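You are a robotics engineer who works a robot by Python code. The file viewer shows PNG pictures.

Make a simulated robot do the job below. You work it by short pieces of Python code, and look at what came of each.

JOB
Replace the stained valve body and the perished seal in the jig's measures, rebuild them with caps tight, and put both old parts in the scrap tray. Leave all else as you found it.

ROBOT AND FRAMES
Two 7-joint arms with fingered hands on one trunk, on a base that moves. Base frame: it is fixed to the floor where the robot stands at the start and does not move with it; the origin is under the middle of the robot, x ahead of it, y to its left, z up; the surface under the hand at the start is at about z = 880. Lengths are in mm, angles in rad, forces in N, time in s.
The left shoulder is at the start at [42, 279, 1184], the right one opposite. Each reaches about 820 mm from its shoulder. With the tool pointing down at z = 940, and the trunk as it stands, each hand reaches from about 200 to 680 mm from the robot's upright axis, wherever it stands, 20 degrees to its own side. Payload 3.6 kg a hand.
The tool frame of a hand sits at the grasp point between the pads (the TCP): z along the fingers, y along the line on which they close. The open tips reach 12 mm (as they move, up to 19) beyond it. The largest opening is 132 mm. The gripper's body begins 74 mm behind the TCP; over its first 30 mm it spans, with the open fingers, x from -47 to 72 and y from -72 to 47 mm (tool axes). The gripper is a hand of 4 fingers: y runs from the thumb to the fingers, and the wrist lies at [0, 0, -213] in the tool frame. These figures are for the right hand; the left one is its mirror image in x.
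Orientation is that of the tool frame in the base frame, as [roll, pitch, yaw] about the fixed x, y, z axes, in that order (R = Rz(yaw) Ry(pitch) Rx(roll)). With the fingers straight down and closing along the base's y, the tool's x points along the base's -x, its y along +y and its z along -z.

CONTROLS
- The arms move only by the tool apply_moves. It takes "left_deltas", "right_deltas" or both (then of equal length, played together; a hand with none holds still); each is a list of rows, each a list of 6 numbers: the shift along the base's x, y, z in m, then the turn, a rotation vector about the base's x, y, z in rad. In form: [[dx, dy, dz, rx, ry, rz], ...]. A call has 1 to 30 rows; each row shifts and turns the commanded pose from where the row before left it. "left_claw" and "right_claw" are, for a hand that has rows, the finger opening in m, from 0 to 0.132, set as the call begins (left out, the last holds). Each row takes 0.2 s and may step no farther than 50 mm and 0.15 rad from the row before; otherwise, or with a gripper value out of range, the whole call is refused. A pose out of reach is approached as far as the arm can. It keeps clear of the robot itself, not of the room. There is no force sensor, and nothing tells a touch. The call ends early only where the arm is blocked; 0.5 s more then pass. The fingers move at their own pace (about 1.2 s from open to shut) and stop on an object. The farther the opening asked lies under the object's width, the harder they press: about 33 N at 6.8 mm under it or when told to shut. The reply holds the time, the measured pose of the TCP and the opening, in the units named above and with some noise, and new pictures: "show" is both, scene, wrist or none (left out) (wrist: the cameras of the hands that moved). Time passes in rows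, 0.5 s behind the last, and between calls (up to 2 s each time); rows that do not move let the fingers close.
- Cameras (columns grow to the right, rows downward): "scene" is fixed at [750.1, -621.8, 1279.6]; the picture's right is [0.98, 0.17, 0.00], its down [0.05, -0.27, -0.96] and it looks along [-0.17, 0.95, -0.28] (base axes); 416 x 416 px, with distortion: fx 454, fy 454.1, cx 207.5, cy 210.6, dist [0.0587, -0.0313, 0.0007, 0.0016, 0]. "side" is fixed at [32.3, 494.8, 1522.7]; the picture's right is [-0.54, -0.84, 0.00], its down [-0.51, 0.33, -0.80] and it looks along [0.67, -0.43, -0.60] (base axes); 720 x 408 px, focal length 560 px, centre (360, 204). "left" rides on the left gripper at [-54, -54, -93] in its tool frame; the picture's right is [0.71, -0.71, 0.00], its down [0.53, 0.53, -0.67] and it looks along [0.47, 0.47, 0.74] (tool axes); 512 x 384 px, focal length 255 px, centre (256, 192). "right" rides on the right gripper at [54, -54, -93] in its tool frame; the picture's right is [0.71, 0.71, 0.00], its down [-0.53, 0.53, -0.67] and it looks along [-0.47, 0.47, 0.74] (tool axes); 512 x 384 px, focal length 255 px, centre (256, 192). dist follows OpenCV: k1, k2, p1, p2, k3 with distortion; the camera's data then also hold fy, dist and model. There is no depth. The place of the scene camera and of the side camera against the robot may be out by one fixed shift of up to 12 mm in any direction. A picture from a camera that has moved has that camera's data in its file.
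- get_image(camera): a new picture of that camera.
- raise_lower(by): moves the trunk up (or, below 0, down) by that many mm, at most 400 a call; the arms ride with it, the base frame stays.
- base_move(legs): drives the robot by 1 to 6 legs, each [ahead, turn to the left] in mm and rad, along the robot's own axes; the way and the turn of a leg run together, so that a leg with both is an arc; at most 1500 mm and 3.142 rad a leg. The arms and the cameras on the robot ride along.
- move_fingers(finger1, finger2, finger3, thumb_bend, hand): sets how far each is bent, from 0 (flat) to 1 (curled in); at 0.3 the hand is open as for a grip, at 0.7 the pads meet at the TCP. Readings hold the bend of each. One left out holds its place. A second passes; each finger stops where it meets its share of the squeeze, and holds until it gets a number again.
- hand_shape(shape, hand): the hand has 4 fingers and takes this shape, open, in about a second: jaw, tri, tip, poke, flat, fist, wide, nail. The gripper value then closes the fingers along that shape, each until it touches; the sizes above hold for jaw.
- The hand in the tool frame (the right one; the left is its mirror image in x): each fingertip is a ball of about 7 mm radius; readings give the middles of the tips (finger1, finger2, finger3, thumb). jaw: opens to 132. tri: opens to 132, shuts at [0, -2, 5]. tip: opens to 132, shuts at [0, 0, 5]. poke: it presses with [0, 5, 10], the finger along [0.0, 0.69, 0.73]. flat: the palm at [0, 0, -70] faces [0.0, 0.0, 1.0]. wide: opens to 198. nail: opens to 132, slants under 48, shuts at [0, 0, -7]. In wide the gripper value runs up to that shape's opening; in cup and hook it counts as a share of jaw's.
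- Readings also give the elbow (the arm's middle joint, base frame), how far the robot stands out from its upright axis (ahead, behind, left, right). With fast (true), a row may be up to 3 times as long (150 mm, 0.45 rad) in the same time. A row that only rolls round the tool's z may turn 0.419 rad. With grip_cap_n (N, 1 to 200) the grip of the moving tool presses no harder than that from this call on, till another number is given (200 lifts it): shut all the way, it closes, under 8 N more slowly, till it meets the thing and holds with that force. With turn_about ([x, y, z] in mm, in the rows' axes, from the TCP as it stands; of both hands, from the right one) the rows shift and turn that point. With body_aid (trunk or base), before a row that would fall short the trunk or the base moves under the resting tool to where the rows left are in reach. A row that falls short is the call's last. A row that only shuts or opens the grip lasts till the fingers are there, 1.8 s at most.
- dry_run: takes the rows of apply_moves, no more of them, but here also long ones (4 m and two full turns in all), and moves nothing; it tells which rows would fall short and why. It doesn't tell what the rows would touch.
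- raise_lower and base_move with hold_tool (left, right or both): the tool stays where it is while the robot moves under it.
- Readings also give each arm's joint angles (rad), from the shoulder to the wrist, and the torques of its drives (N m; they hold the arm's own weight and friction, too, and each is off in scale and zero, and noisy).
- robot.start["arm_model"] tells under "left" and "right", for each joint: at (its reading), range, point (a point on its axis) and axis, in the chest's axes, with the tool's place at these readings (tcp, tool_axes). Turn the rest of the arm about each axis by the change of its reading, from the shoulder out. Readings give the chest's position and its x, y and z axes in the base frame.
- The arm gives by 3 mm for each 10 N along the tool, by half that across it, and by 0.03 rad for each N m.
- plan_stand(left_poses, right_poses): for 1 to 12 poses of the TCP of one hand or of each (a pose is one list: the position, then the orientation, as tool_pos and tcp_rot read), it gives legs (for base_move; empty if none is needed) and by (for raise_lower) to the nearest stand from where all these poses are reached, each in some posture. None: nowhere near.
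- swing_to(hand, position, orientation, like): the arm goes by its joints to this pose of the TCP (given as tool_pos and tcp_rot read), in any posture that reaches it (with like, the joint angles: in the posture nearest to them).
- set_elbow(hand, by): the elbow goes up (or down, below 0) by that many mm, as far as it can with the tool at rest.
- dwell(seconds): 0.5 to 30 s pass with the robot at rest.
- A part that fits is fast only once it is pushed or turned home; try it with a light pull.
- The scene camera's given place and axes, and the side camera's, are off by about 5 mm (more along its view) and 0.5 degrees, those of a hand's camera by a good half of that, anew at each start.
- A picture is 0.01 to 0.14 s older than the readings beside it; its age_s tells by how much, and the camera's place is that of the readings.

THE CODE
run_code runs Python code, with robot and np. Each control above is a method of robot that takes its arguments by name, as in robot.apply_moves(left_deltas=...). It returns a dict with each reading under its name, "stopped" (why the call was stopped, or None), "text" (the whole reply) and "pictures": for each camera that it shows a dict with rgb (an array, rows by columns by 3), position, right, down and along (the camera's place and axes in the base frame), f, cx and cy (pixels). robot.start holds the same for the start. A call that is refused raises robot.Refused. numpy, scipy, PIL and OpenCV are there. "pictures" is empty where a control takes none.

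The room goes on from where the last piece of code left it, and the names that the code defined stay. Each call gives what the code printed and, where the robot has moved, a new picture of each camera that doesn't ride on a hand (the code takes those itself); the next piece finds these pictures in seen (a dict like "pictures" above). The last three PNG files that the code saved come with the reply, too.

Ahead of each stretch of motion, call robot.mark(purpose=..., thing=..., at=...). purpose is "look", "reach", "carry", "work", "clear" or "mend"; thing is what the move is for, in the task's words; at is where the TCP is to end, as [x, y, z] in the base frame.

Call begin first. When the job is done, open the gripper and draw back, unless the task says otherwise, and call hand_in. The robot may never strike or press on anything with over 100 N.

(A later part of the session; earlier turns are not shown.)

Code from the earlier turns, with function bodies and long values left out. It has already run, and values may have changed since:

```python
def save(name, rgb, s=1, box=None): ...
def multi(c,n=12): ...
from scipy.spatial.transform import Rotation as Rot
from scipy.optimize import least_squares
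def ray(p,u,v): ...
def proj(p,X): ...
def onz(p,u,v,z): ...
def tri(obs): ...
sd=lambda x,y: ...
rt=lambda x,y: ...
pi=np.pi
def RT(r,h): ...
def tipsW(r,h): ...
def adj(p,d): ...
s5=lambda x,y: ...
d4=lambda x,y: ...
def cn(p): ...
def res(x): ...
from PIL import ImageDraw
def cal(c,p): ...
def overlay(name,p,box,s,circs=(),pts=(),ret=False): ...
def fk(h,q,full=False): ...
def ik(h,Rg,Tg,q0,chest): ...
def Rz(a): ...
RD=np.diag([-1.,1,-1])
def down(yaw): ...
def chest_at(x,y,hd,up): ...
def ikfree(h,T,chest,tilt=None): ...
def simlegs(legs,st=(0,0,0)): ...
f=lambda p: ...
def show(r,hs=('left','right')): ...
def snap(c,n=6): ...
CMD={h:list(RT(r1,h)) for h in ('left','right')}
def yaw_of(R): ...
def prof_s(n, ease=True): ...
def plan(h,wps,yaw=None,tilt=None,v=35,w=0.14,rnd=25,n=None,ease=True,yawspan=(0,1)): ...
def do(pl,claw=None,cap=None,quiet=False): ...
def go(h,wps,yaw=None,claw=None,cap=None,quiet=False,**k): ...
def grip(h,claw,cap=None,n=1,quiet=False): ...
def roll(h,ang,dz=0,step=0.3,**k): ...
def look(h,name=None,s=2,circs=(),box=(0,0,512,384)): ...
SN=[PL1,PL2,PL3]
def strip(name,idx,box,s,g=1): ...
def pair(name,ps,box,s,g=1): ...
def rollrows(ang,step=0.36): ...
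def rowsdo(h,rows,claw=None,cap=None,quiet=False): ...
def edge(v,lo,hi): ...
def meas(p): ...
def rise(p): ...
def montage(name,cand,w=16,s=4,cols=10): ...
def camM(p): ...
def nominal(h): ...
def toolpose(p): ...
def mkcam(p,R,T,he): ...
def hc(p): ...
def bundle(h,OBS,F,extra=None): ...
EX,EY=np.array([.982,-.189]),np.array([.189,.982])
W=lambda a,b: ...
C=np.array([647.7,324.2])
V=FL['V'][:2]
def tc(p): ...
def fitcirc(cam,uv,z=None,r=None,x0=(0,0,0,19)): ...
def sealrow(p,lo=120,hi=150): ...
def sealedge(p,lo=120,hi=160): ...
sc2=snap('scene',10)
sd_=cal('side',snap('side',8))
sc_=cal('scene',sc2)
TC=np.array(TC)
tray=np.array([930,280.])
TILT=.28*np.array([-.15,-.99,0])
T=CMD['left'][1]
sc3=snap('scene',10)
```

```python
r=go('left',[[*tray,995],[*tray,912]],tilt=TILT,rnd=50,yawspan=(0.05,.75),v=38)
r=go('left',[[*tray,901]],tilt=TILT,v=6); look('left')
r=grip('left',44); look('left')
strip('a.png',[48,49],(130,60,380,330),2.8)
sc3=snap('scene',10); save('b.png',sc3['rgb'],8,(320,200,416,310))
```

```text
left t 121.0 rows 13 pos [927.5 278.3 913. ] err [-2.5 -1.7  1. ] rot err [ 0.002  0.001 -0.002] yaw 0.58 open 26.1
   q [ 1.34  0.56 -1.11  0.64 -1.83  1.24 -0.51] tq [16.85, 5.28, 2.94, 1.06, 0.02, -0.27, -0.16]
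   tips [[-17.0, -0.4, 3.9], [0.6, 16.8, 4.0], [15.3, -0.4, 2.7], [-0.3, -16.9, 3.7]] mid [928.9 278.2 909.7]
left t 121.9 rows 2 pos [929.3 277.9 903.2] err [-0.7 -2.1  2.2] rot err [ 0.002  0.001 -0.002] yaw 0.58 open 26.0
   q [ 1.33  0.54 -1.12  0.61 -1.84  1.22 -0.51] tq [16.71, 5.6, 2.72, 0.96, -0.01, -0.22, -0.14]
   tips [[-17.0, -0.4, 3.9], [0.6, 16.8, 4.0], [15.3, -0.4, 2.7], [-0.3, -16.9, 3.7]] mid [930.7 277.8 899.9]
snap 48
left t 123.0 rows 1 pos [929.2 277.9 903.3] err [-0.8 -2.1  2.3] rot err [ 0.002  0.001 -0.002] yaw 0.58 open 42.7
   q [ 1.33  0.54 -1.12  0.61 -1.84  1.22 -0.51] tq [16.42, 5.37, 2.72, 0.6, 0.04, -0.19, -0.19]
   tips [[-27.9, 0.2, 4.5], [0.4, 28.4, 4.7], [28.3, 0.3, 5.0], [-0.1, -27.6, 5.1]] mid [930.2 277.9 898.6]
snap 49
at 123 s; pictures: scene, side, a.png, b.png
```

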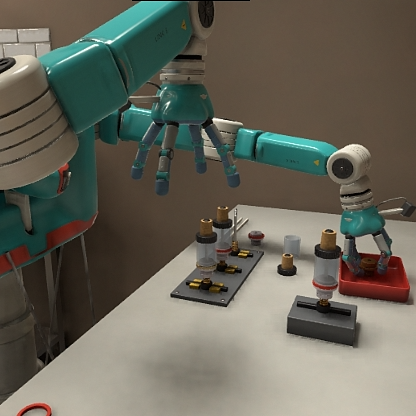

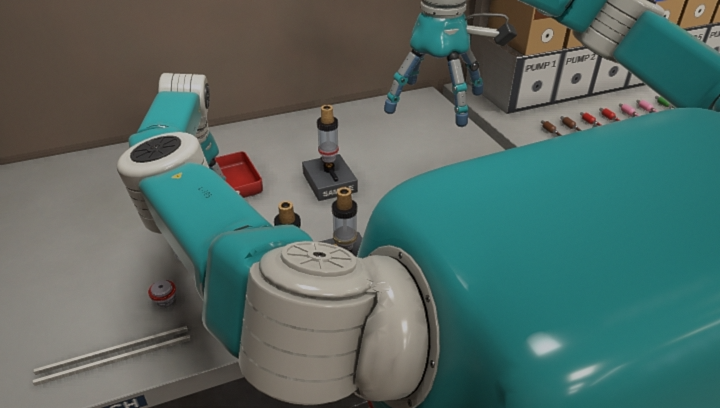

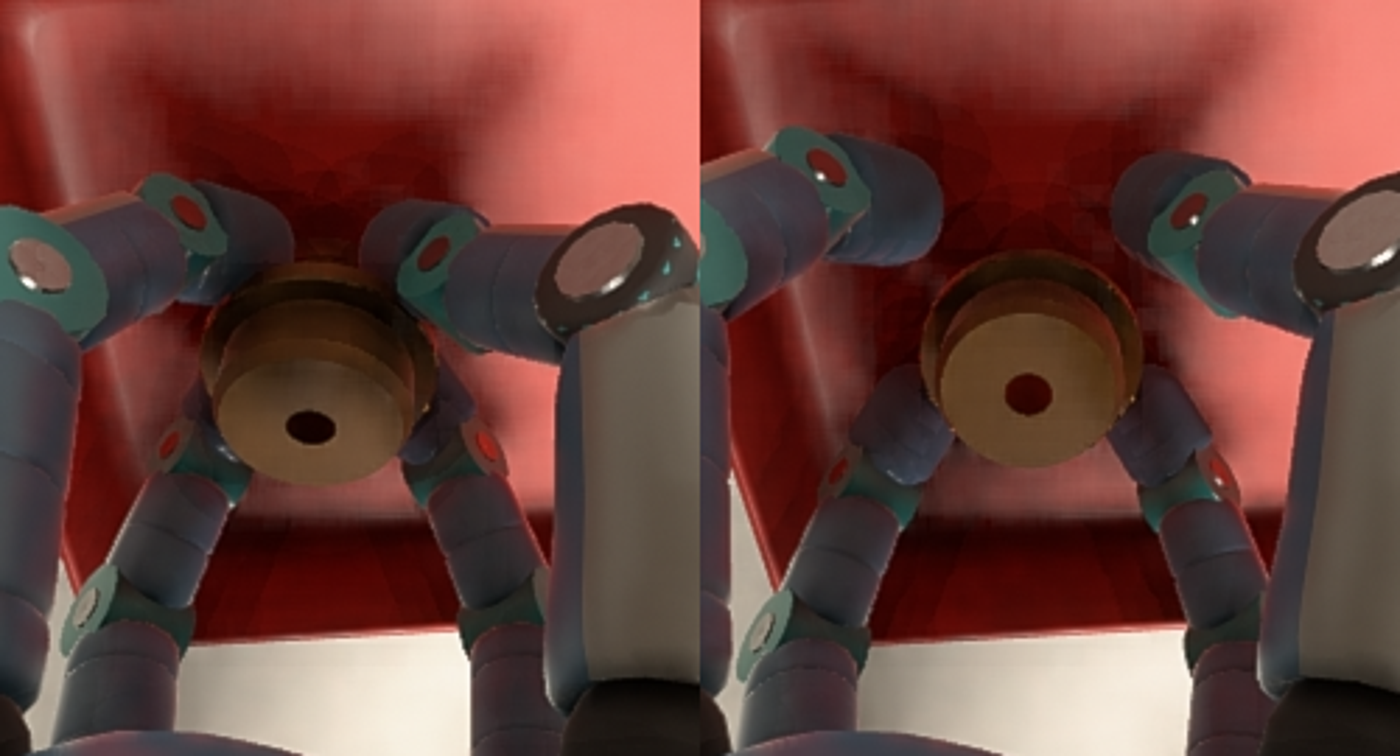

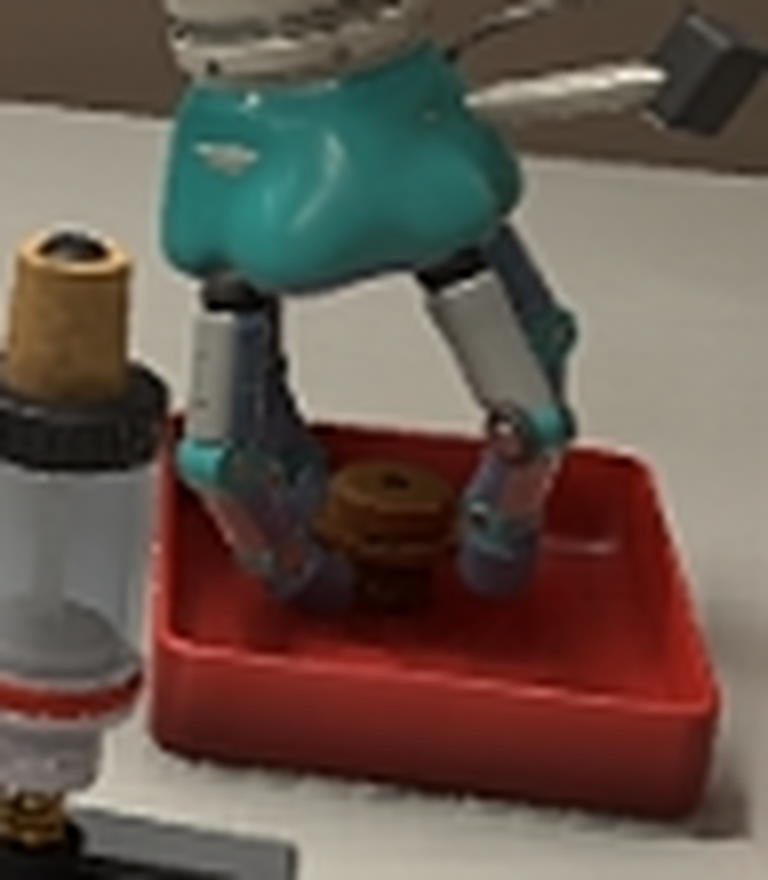

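```python
robot.mark(purpose='reach',thing='new valve body',at=[*V,897])
T=CMD['left'][1]; v=V+[.6,1.0]
r=go('left',[[T[0]-14,T[1]+2,975],[*v,985],[*v,915]],claw=54,rnd=40,yawspan=(.15,.8),v=38,quiet=True)
r=go('left',[[*v,896]],v=7); p=look('left'); print(toolpose(p)[1])
zt=toolpose(p)[1][2]
overlay('a.png',tc(p),(180,110,320,250),7,[(0,0,909.3-zt,3.5,(255,255,0)),(0,0,909.3-zt,13.5,(255,255,0)),(0,0,904.3-zt,19.5)])
sc3=snap('scene',10); save('b.png',sc3['rgb'],6,(210,185,416,310))
```

```text
left t 127.5 rows 4 pos [685.7 423.  897.6] err [-1.8 -1.1  1.6] rot err [ 0.002  0.    -0.002] yaw 0.58 open 53.9
   q [ 0.94  1.35 -1.06  1.86 -1.66  1.4  -0.12] tq [9.23, 7.8, 4.88, 0.18, -0.01, -0.11, -0.21]
   tips [[-34.1, 0.1, 4.6], [0.5, 34.3, 5.0], [34.0, 0.2, 6.2], [0.3, -34.9, 4.6]] mid [685.6 422.9 892.5]
snap 50
[685.66554297 422.57502249 898.00489636]
at 127 s; pictures: scene, side, a.png, b.png
```

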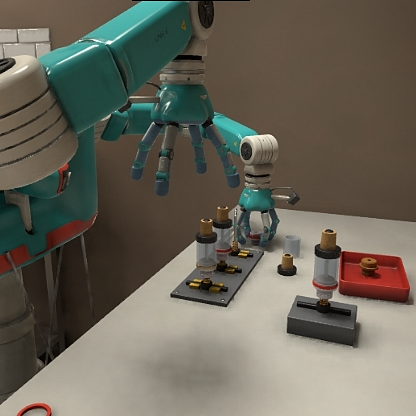

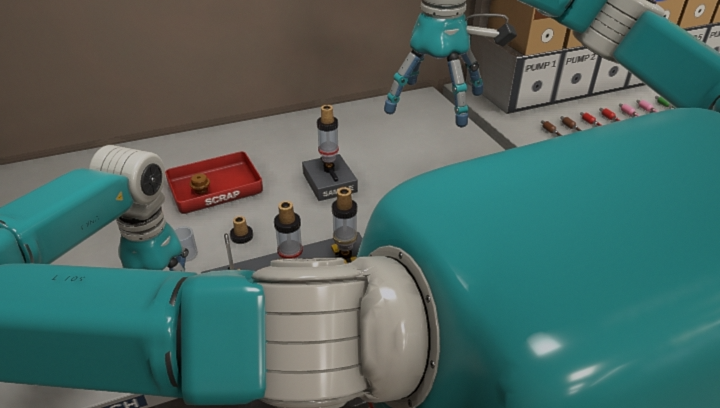

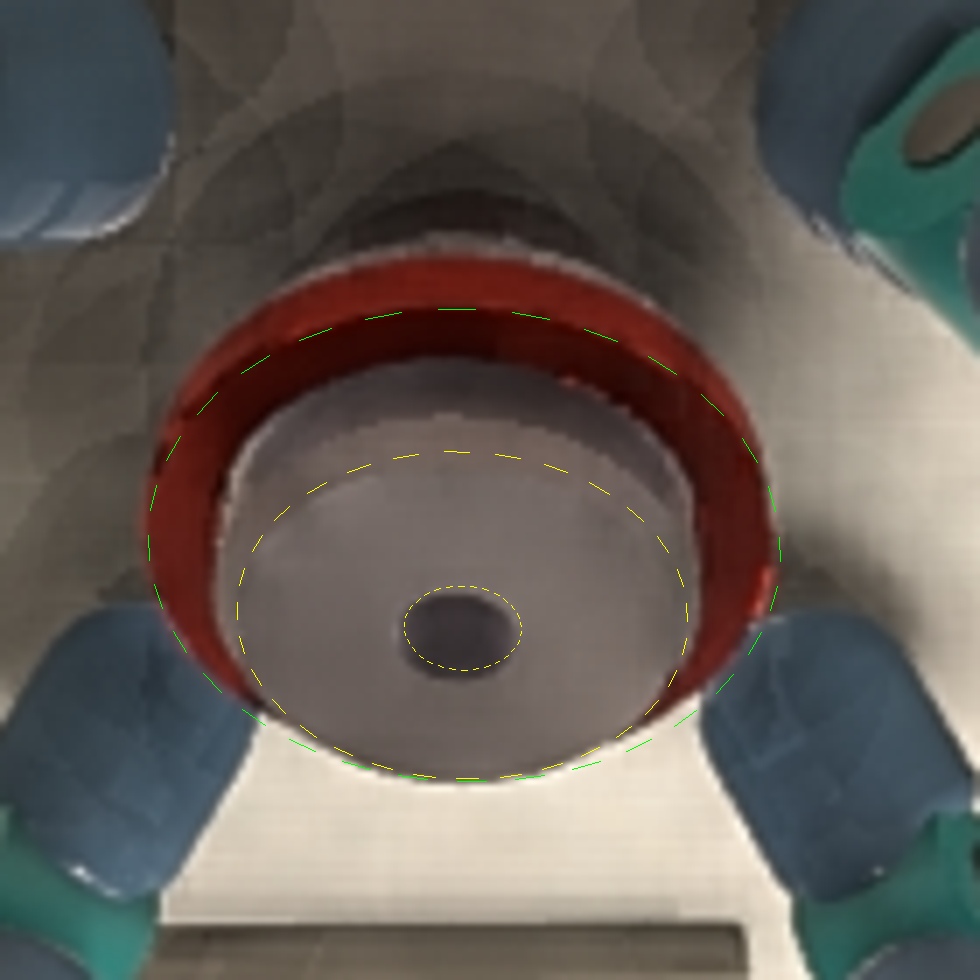

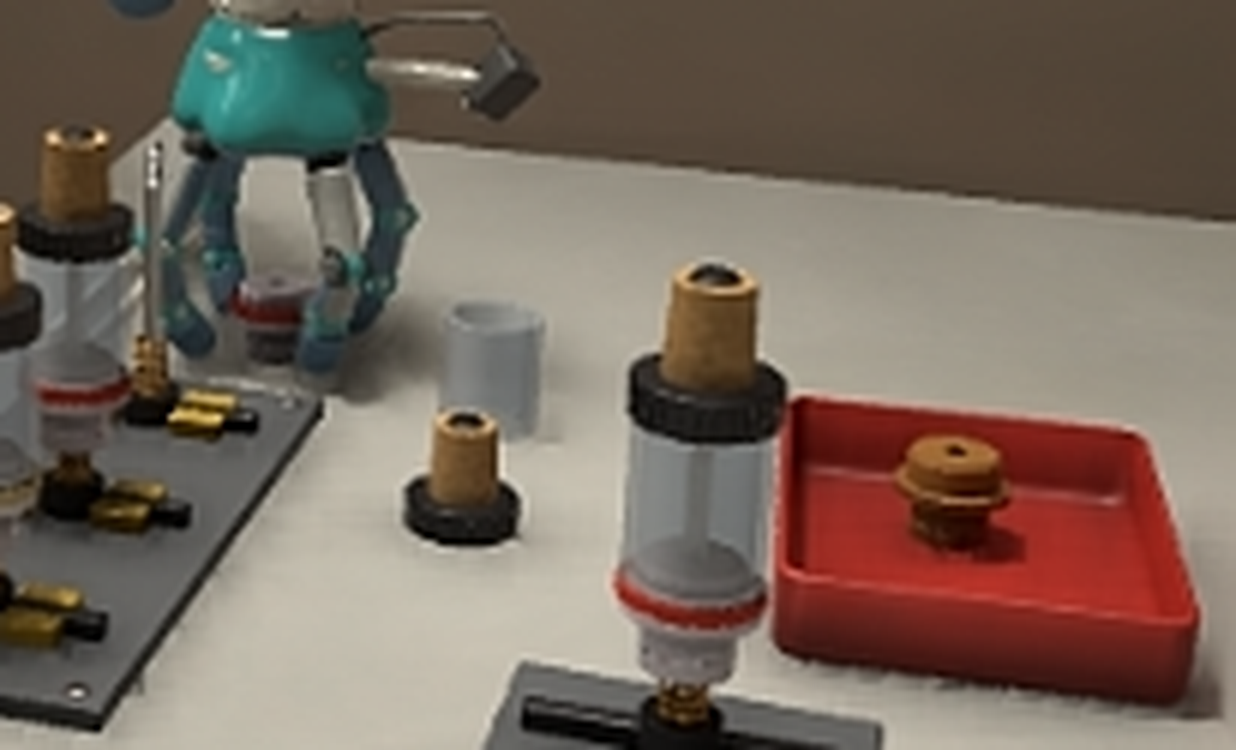

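```python
r=grip('left',15,cap=6); look('left')
robot.mark(purpose='carry',thing='new valve body with its seal, on to the spindle',at=[*C,932])
T=CMD['left'][1]; c=np.array([648.3,325.3])
r=go('left',[[T[0],T[1],1035],[*c,1035],[*c,1018]],rnd=15,v=28); p=look('left'); print(toolpose(p)[1],toolpose(SN[47])[1])
strip('a.png',[47,52],(190,90,310,250),6,.7)
sc4=snap('scene',10); overlay('b.png',cal('scene',sc4),(215,175,270,265),12)
```

```text
left t 128.8 rows 1 pos [685.8 423.3 897.8] err [-1.7 -0.8  1.8] rot err [ 0.002  0.    -0.002] yaw 0.58 open 25.6
   q [ 0.94  1.35 -1.06  1.86 -1.66  1.4  -0.12] tq [9.93, 7.1, 5.26, 0.25, 0.09, -0.05, -0.19]
   tips [[-16.2, 0.7, 4.6], [0.4, 18.0, 3.9], [16.7, -0.2, 4.0], [0.1, -16.5, 4.8]] mid [685.3 423.6 893.5]
snap 51
left t 131.8 rows 13 pos [ 646.   324.5 1018.6] err [-2.3 -0.8  0.6] rot err [ 0.002  0.    -0.002] yaw 0.58 open 24.8
   q [ 1.24  1.26 -0.99  2.05 -1.47  1.66  0.23] tq [10.06, 4.62, 5.0, -0.73, -0.04, -0.1, -0.18]
   tips [[-16.2, 0.7, 4.6], [0.4, 18.0, 3.9], [16.7, -0.2, 4.0], [-0.1, -16.4, 3.4]] mid [ 645.5  324.8 1014.6]
snap 52
[ 646.39263727  324.44247857 1018.66787964] [ 648.19953927  323.36628022 1019.44942386]
at 132 s; pictures: scene, side, a.png, b.png
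```

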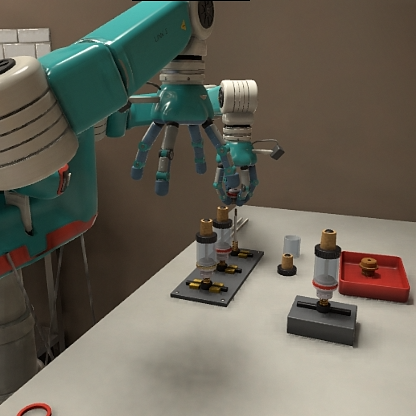

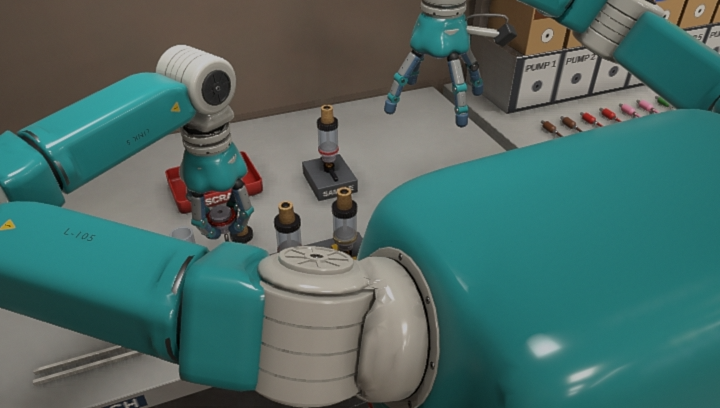

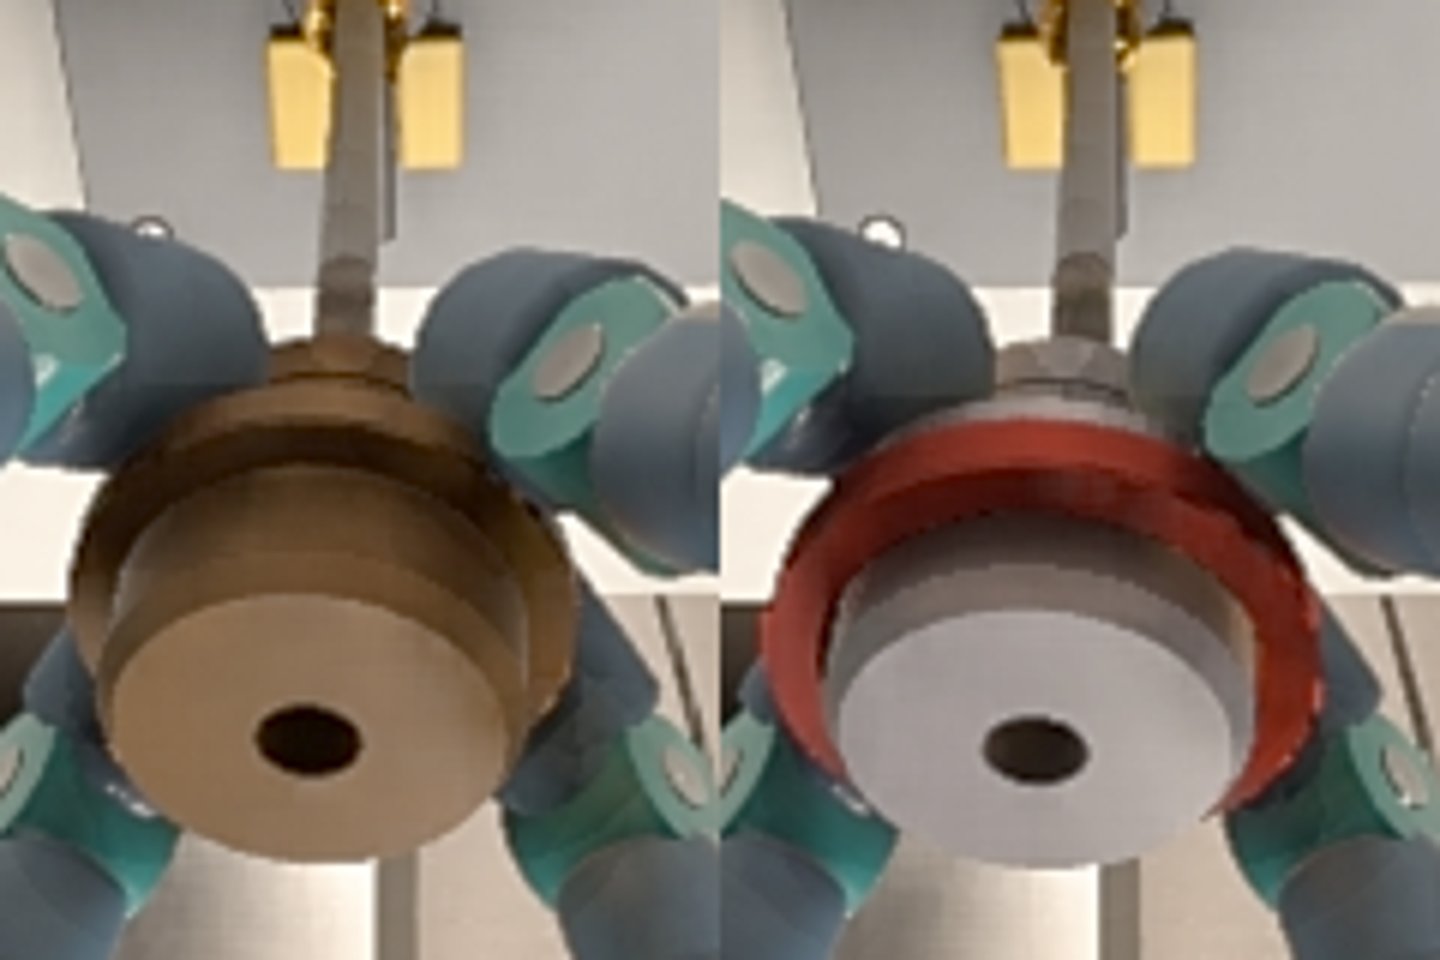

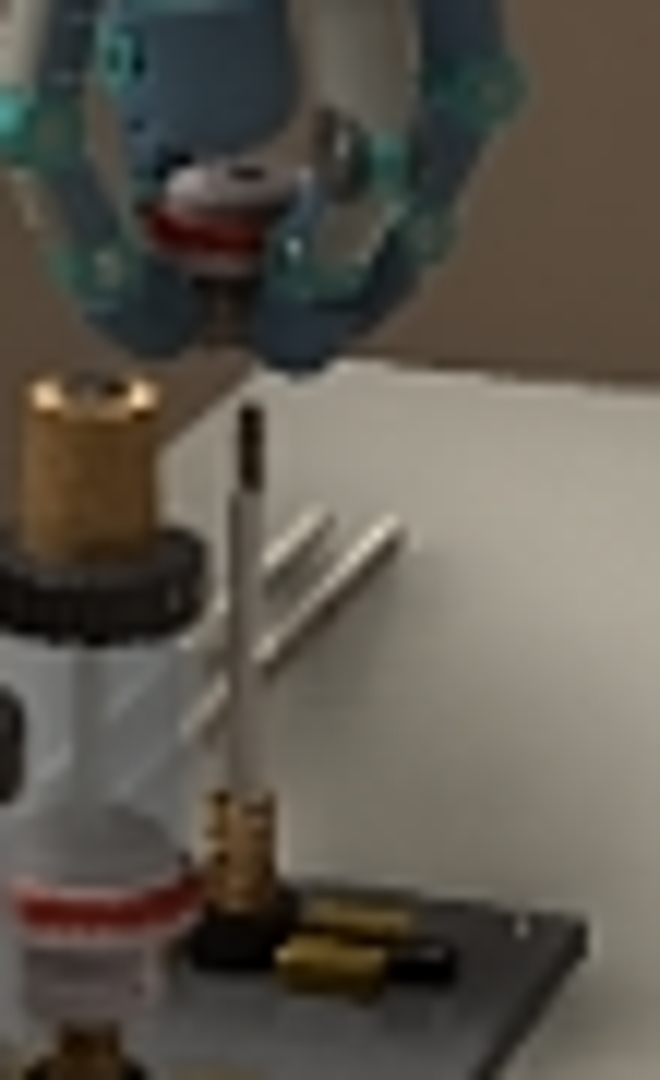

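```python
from scipy.ndimage import map_coordinates, gaussian_filter
def circ3(pose,r,h,th):
    R=Rot.from_rotvec([pose[3],pose[4],0]).as_matrix()
    return np.c_[r*np.cos(th),r*np.sin(th),h+0*th]@R.T+pose[:3]
def edgefit(cam,model,pose,free=(),iters=(3,2,1.2,1.2),name=None,box=None,s=7,fix=(),prior=None):
    """model: list of [r,h,[(a0,a1),...]] with angles in degrees from the side facing the camera; free: (i,0|1) entries also solved"""
    I=gaussian_filter(255*(cam['rgb']/255.)**.7,(.5,.5,0)); pose=np.array(pose,float); model=[list(m) for m in model]
    a_c=np.arctan2(cam['position'][1]-pose[1],cam['position'][0]-pose[0])
    TH=[np.concatenate([a_c+np.radians(np.arange(a,b+.1,4)) for a,b in m[2]]) for m in model]
    fp=[k for k in range(5) if k not in fix]
    for w in iters:
        E=[]
        for m,th in zip(model,TH):
            uv=proj(cam,circ3(pose,m[0],m[1],th)); t=proj(cam,circ3(pose,m[0],m[1],th+.01))-uv; n=np.c_[t[:,1],-t[:,0]]; n/=np.linalg.norm(n,axis=1)[:,None]
            d=np.arange(-w-.25,w+.3,.1); X=uv[:,None,:]+d[None,:,None]*n[:,None,:]
            V_=np.stack([map_coordinates(I[...,c],[X[...,1]-.5,X[...,0]-.5],order=3,prefilter=False) for c in range(3)],-1)
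            g=np.linalg.norm(np.gradient(V_,axis=1),axis=-1); k=g.argmax(1)
            E.append((uv+d[k][:,None]*n,n))
        def un(x):
            p_=pose.copy();p_[fp]=x[:len(fp)];mm=[list(m) for m in model]
            for j,(i,c) in enumerate(free): mm[i][c]=x[len(fp)+j]
            return p_,mm
        def f(x):
            p_,mm=un(x); r=[((proj(cam,circ3(p_,m[0],m[1],th))-e)*n).sum(1) for m,th,(e,n) in zip(mm,TH,E)]
            if prior is not None: r.append((p_-prior[0])/prior[1])
            return np.concatenate(r)
        o=least_squares(f,np.r_[pose[fp],[model[i][c] for i,c in free]],loss='soft_l1',f_scale=.3); pose,model=un(o.x)
    if name:
        im=overlay(None,cam,box,s,ret=True); dr=ImageDraw.Draw(im)
        for m,th,(e,n) in zip(model,TH,E):
            for u,v in (e-box[:2])*s: dr.ellipse([u-1.5,v-1.5,u+1.5,v+1.5],fill=(255,0,255))
            for u,v in (proj(cam,circ3(pose,m[0],m[1],np.linspace(0,2*pi,90)))-box[:2])*s: dr.ellipse([u-1,v-1,u+1,v+1],fill=(0,255,0))
        im.save(name)
    print('pose',pose.round(3),'rms',np.sqrt(np.mean(o.fun**2)).round(2),[(round(m[0],2),round(m[1],2)) for m in model])
    return pose,model
VM=[[13.3,0,[(-70,70),(135,225)]],[3.5,0,[(0,359)]],[12,-28.5,[(-22,22)]]]
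p50,VM=edgefit(tc(SN[50]),VM,[-.4,.3,11.3,0,0],free=[(0,0),(1,0),(2,0)],fix=(2,3,4),name='a.png',box=(180,110,320,250))
p50b,_=edgefit(tc(SN[50]),VM[:2],p50)
p47,_=edgefit(tc(SN[47]),VM,[0,.5,17,0,0],name='b.png',box=(180,110,320,250),iters=(4,3,2,1.2,1.2))
p52,_=edgefit(tc(SN[52]),VM,[0,.5,17.5,0,0],name='c.png',box=(180,110,320,250),iters=(4,3,2,1.2,1.2))
```

```text
pose [-0.242  0.803 11.3    0.     0.   ] rms 0.34 [(np.float64(13.27), 0), (np.float64(3.53), 0), (np.float64(10.85), -28.5)]
pose [-0.14   0.688 11.472 -0.002 -0.005] rms 0.36 [(np.float64(13.27), 0), (np.float64(3.53), 0)]
pose [ 2.897 -0.892 21.766 -0.084 -0.023] rms 0.47 [(np.float64(13.27), 0), (np.float64(3.53), 0), (np.float64(10.85), -28.5)]
pose [ 2.175 -0.79  22.11  -0.098 -0.044] rms 0.52 [(np.float64(13.27), 0), (np.float64(3.53), 0), (np.float64(10.85), -28.5)]
at 132 s; pictures: a.png, b.png, c.png
```

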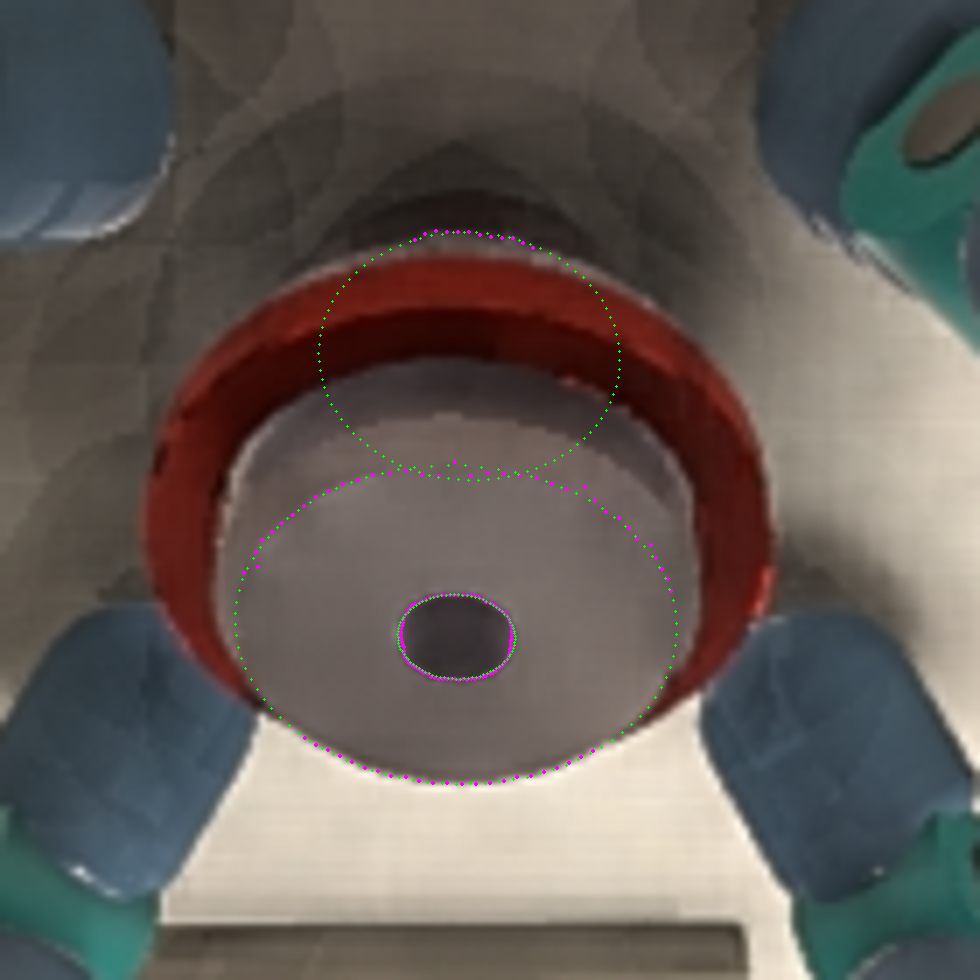

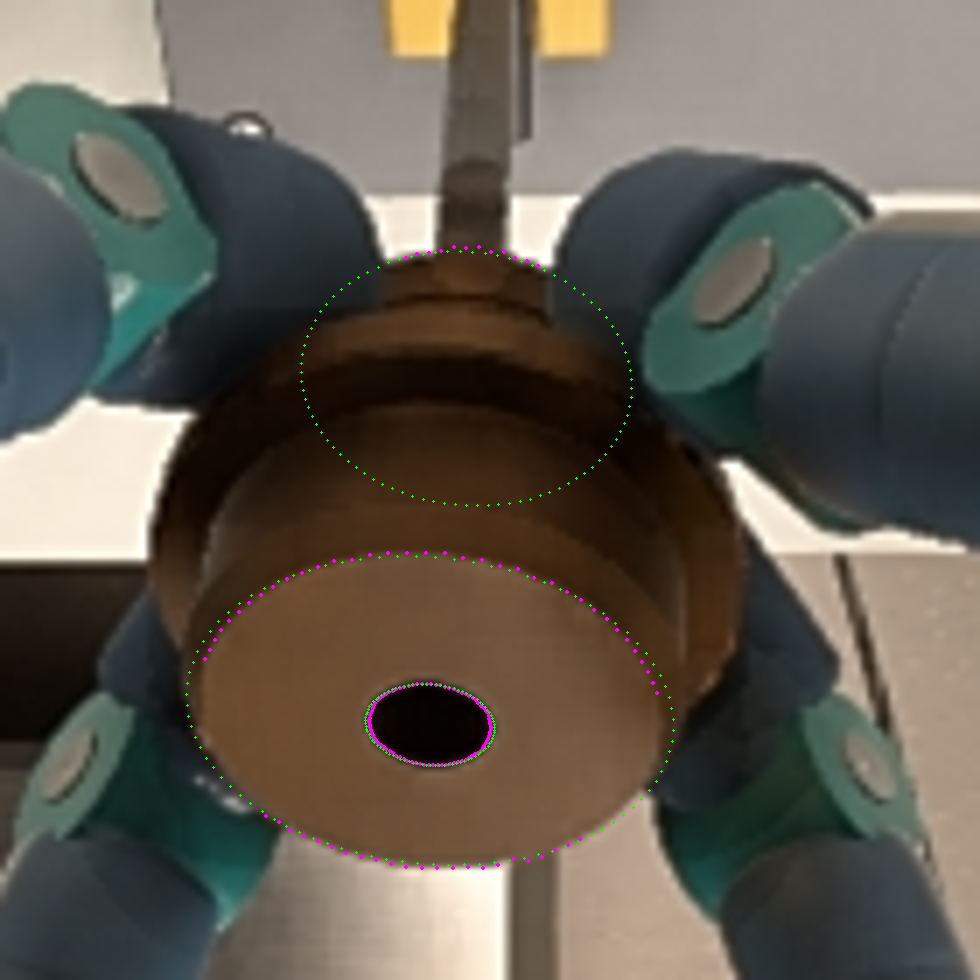

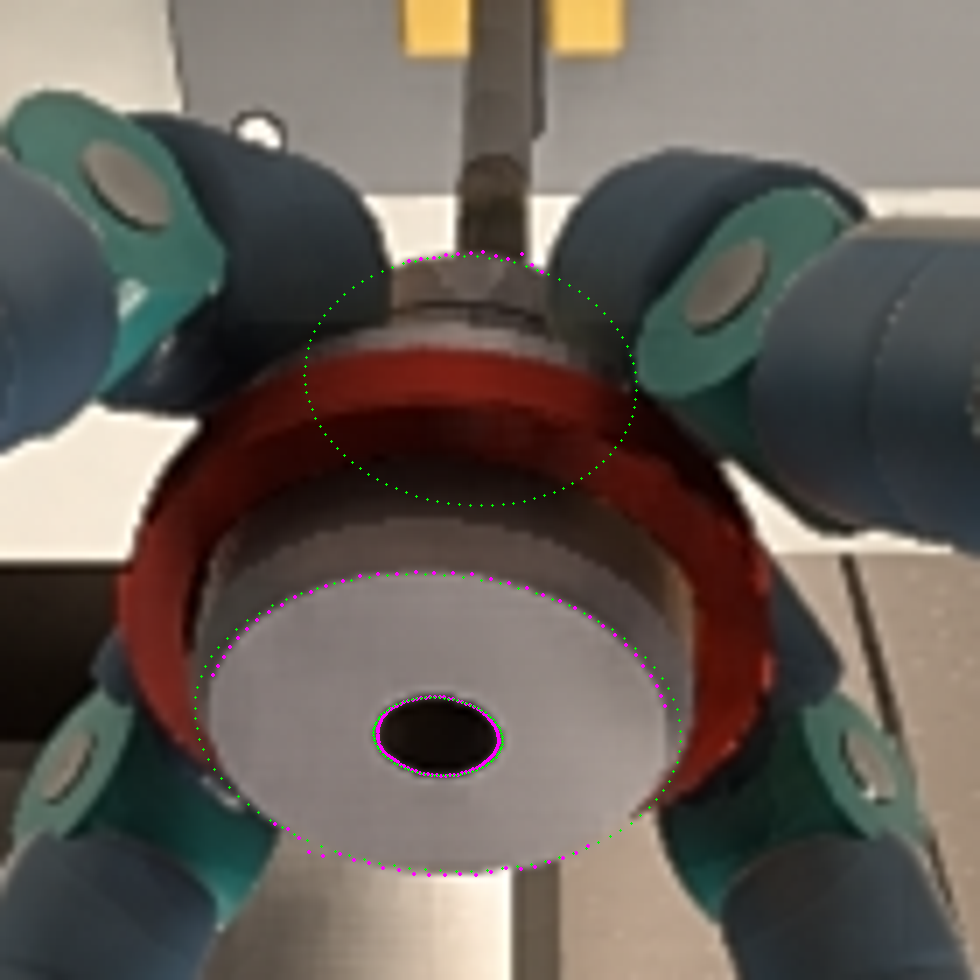

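```python
VM=[[13.27,0,[(-88,88),(135,225)]],[3.5,0,[(0,359)]],[13,-28.5,[(-22,22)]]]
p50,VM=edgefit(tc(SN[50]),VM,[-.2,.8,11.3,0,0],free=[(0,0),(1,0),(2,0)],fix=(2,3,4),name='a.png',box=(180,110,320,250),iters=(1.5,1.2,1.2))
for i in (45,46,47,51,52):
    print(i)
    m=VM if i>46 else [[13.27,0,[(-88,88),(135,160),(205,225)]],VM[2]]
    edgefit(tc(SN[i]),m[:-1],[1,0,19,-.03,-.02],iters=(4,3,2,1.2,1.2))
    q,_=edgefit(tc(SN[i]),m,[1,0,19,-.03,-.02],iters=(4,3,2,1.2,1.2),name={47:'b.png',52:'c.png'}.get(i),box=(180,110,320,250))
```

```text
pose [-0.246  0.802 11.3    0.     0.   ] rms 0.42 [(np.float64(13.31), 0), (np.float64(3.54), 0), (np.float64(14.02), -28.5)]
45
pose [ 3.945 -2.556 23.115 -0.085 -0.052] rms 0.79 [(13.27, 0)]
pose [ 1.001  1.201 18.542 -0.043  0.012] rms 0.58 [(13.27, 0), (np.float64(14.02), -28.5)]
46
pose [ 4.066 -2.655 23.747 -0.084 -0.061] rms 0.85 [(13.27, 0)]
pose [ 0.499  2.29  18.032 -0.041  0.026] rms 0.49 [(13.27, 0), (np.float64(14.02), -28.5)]
47
pose [ 0.422  2.003 18.142 -0.038  0.021] rms 0.22 [(np.float64(13.31), 0), (np.float64(3.54), 0)]
pose [ 0.319  2.119 17.995 -0.038  0.025] rms 0.23 [(np.float64(13.31), 0), (np.float64(3.54), 0), (np.float64(14.02), -28.5)]
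51
pose [ 0.566  1.067 19.921 -0.068 -0.02 ] rms 0.6 [(np.float64(13.31), 0), (np.float64(3.54), 0)]
pose [-0.645  2.427 18.208 -0.046 -0.002] rms 0.36 [(np.float64(13.31), 0), (np.float64(3.54), 0), (np.float64(14.02), -28.5)]
52
pose [-0.576  2.404 18.159 -0.048 -0.002] rms 0.22 [(np.float64(13.31), 0), (np.float64(3.54), 0)]
pose [-0.555  2.368 18.201 -0.05  -0.001] rms 0.25 [(np.float64(13.31), 0), (np.float64(3.54), 0), (np.float64(14.02), -28.5)]
at 132 s; pictures: a.png, b.png, c.png
```

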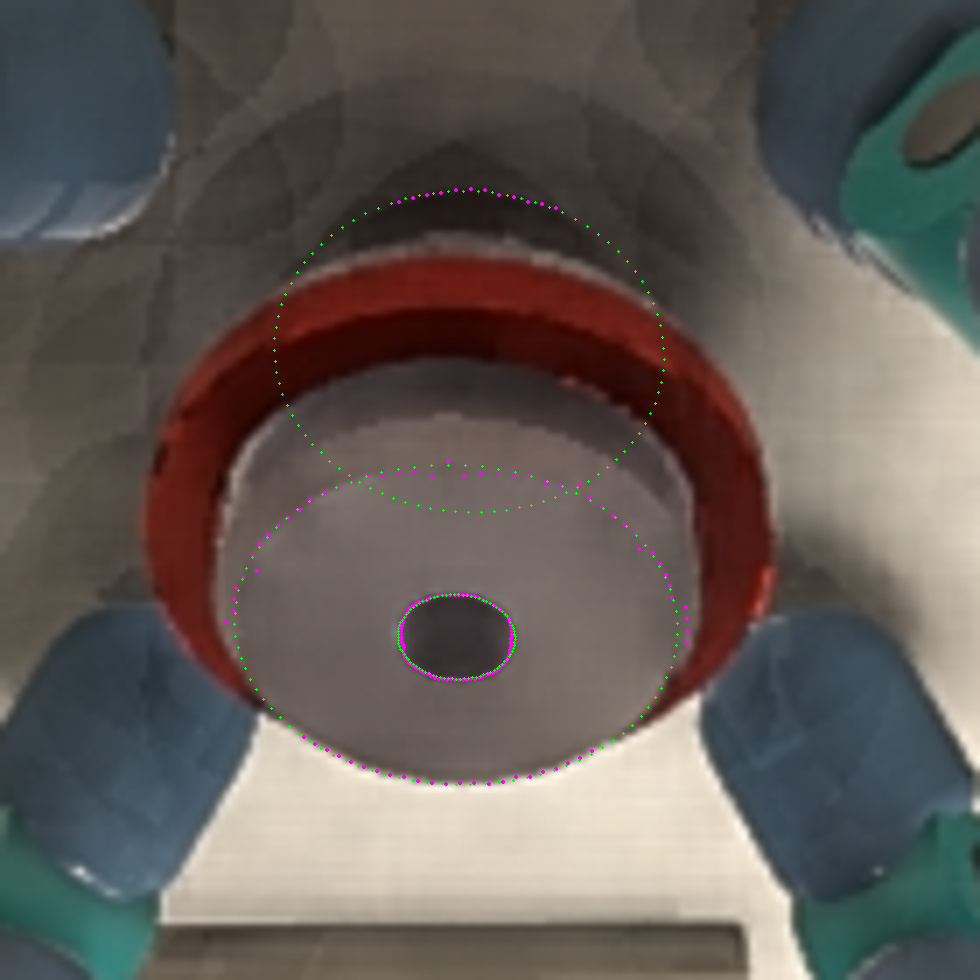

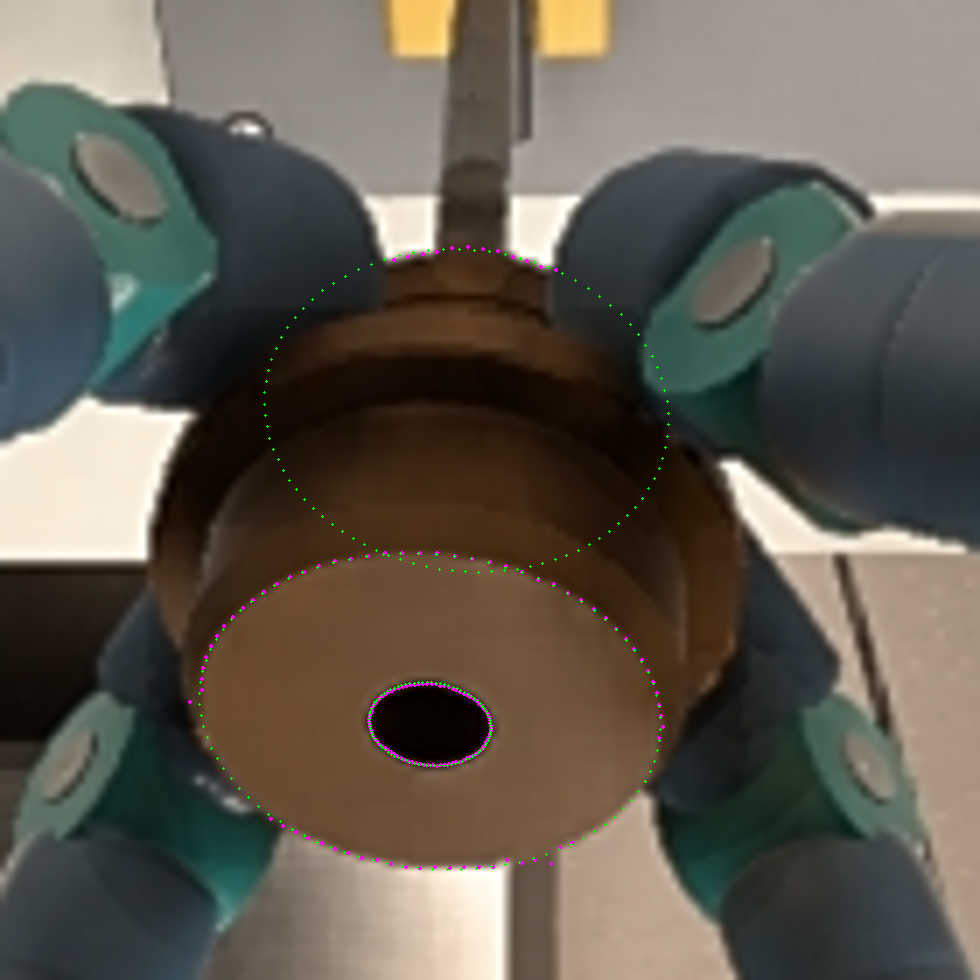

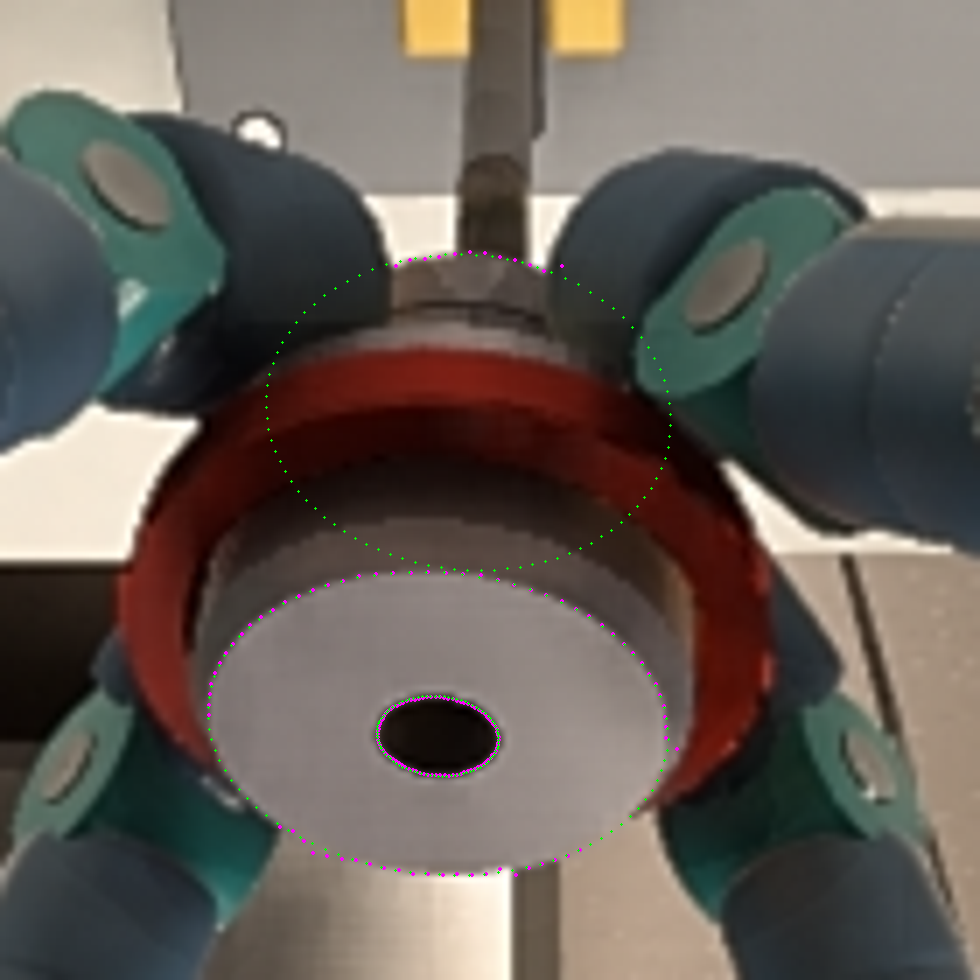

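```python
def near_edge_center(cam,u,v,z,r):
    X=onz(cam,u,v,z); d=(X-cam['position'])[:2]; return X[:2]+r*d/np.linalg.norm(d)
c29=hc(SN[29]); tip=onz(c29,251.8,267.6,995); print('tip',tip)
for z in (976,978,980): print(z,near_edge_center(c29,252.6,225.4,z,3))
c21=hc(SN[21]); print('tip21',onz(c21,90+961/6,30+588/6,995))
c24=hc(SN[24]); print('tip24',onz(c24,180+231/3.5,50+582/3.5,995),[near_edge_center(c24,180+235/3.5,50+469/3.5,z,3) for z in (976,978,980)])
for i,uv in ((47,(247.9,132.4)),(52,(251,131.9))):
    zt=toolpose(SN[i])[1][2]
    print(i,[near_edge_center(tc(SN[i]),*uv,z-zt,3).round(2) for z in (976,978,980)],'world',near_edge_center(hc(SN[i]),*uv,978,3))
R,T=toolpose(SN[52]); Rw=R@RD.T
q=np.array([-.56,2.37,18.2,-.05,0])
pts=[T+Rw@circ3(q,0,h,np.array([0.]))[0] for h in (0,-20,-28.5)];print(np.round(pts,1))
overlay('b.png',cal('scene',sc4),(222,183,252,222),26,[(*pts[0],13.3),(*pts[2],14),(*pts[0],3.5),(*C,995,3),(*C,978,3)])
```

```text
tip [647.79449273 323.50784521 995.        ]
976 [644.03129641 324.27722222]
978 [646.31351394 323.75904567]
980 [648.59573146 323.24086913]
tip21 [647.12867051 323.04051273 995.        ]
tip24 [648.6594638 323.1871788 995.       ] [array([645.88500575, 324.04608303]), array([647.52520626, 323.6052187 ]), array([649.16540677, 323.16435437])]
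47 [array([-0.57,  1.69]), array([0.16, 0.86]), array([0.89, 0.03])] world [647.84650114 324.16607851]
52 [array([-1.37, -0.17]), array([-0.62, -0.98]), array([ 0.12, -1.78])] world [646.39694874 323.37072027]
[[ 644.6  326.1 1036.9]
 [ 645.2  325.3 1016.9]
 [ 645.4  324.9 1008.4]]
at 132 s; pictures: b.png
```

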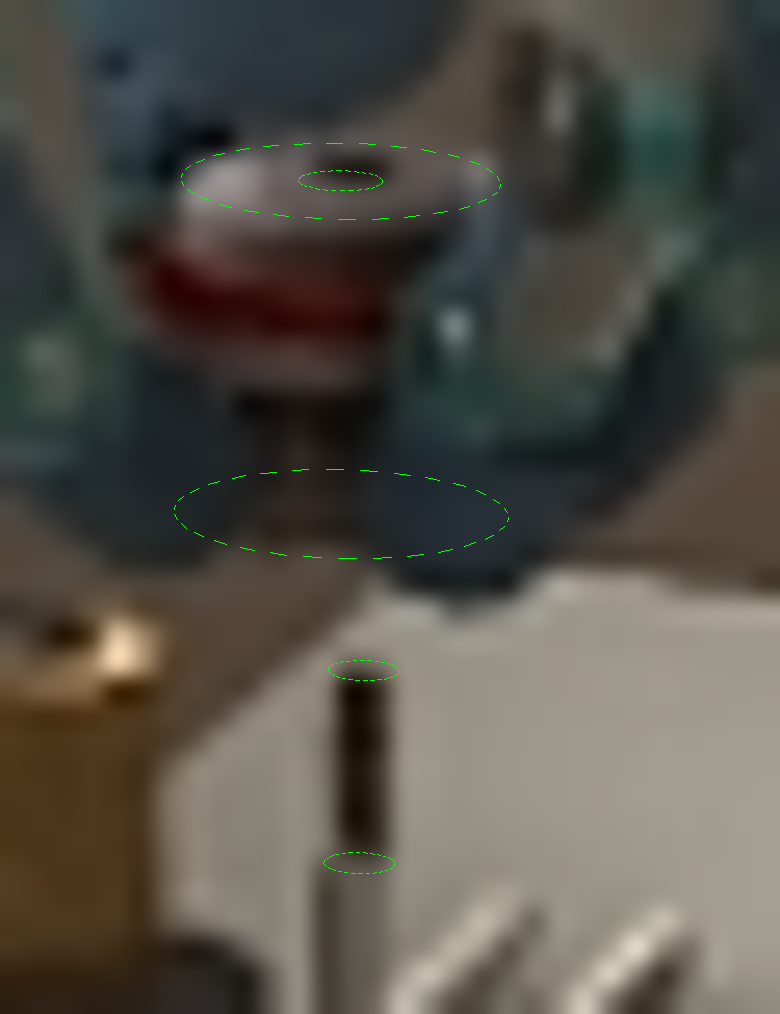

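```python
VT=0.05*np.array([np.cos(.58),np.sin(.58),0])
T=CMD['left'][1]
r=go('left',[T+[1.4,-1.9,-6]],tilt=VT,n=3); p=look('left')
q,_=edgefit(tc(p),VM,[-.56,2.37,18.2,-.05,0],iters=(2,1.2,1.2),name='a.png',box=(180,90,320,250))
R,T=toolpose(p); Rw=R@RD.T
pts=[T+Rw@circ3(q,0,h,np.array([0.]))[0] for h in (0,-20,-28.5)];print(np.round(pts,1))
overlay('c.png',hc(p),(215,60,290,160),12,[(*pts[1][:2],z,3) for z in (920,950,979.3)])
sc4=snap('scene',10)
overlay('b.png',cal('scene',sc4),(222,183,252,222),26,[(*pts[0],13.3),(*pts[0],3.5),(*pts[1][:2],995,3),(*pts[1][:2],978,3)])
```

```text
left t 132.9 rows 3 pos [ 649.4  322.6 1013. ] err [-0.3 -0.8  1. ] rot err [ 0.004  0.002 -0.002] yaw 0.58 open 25.0
   q [ 1.26  1.22 -1.02  2.02 -1.47  1.7   0.23] tq [11.24, 4.76, 4.95, -0.17, 0.02, -0.04, -0.19]
   tips [[-16.7, 0.7, 2.7], [0.4, 18.0, 3.9], [16.2, -0.3, 2.9], [-0.1, -16.4, 3.4]] mid [ 649.1  323.2 1009.8]
snap 53
pose [-0.597  2.451 18.417 -0.053 -0.003] rms 0.23 [(np.float64(13.31), 0), (np.float64(3.54), 0), (np.float64(14.02), -28.5)]
[[ 648.2  323.6 1031.7]
 [ 648.2  323.7 1011.7]
 [ 648.3  323.7 1003.2]]
at 133 s; pictures: scene, side, a.png, c.png, b.png
```

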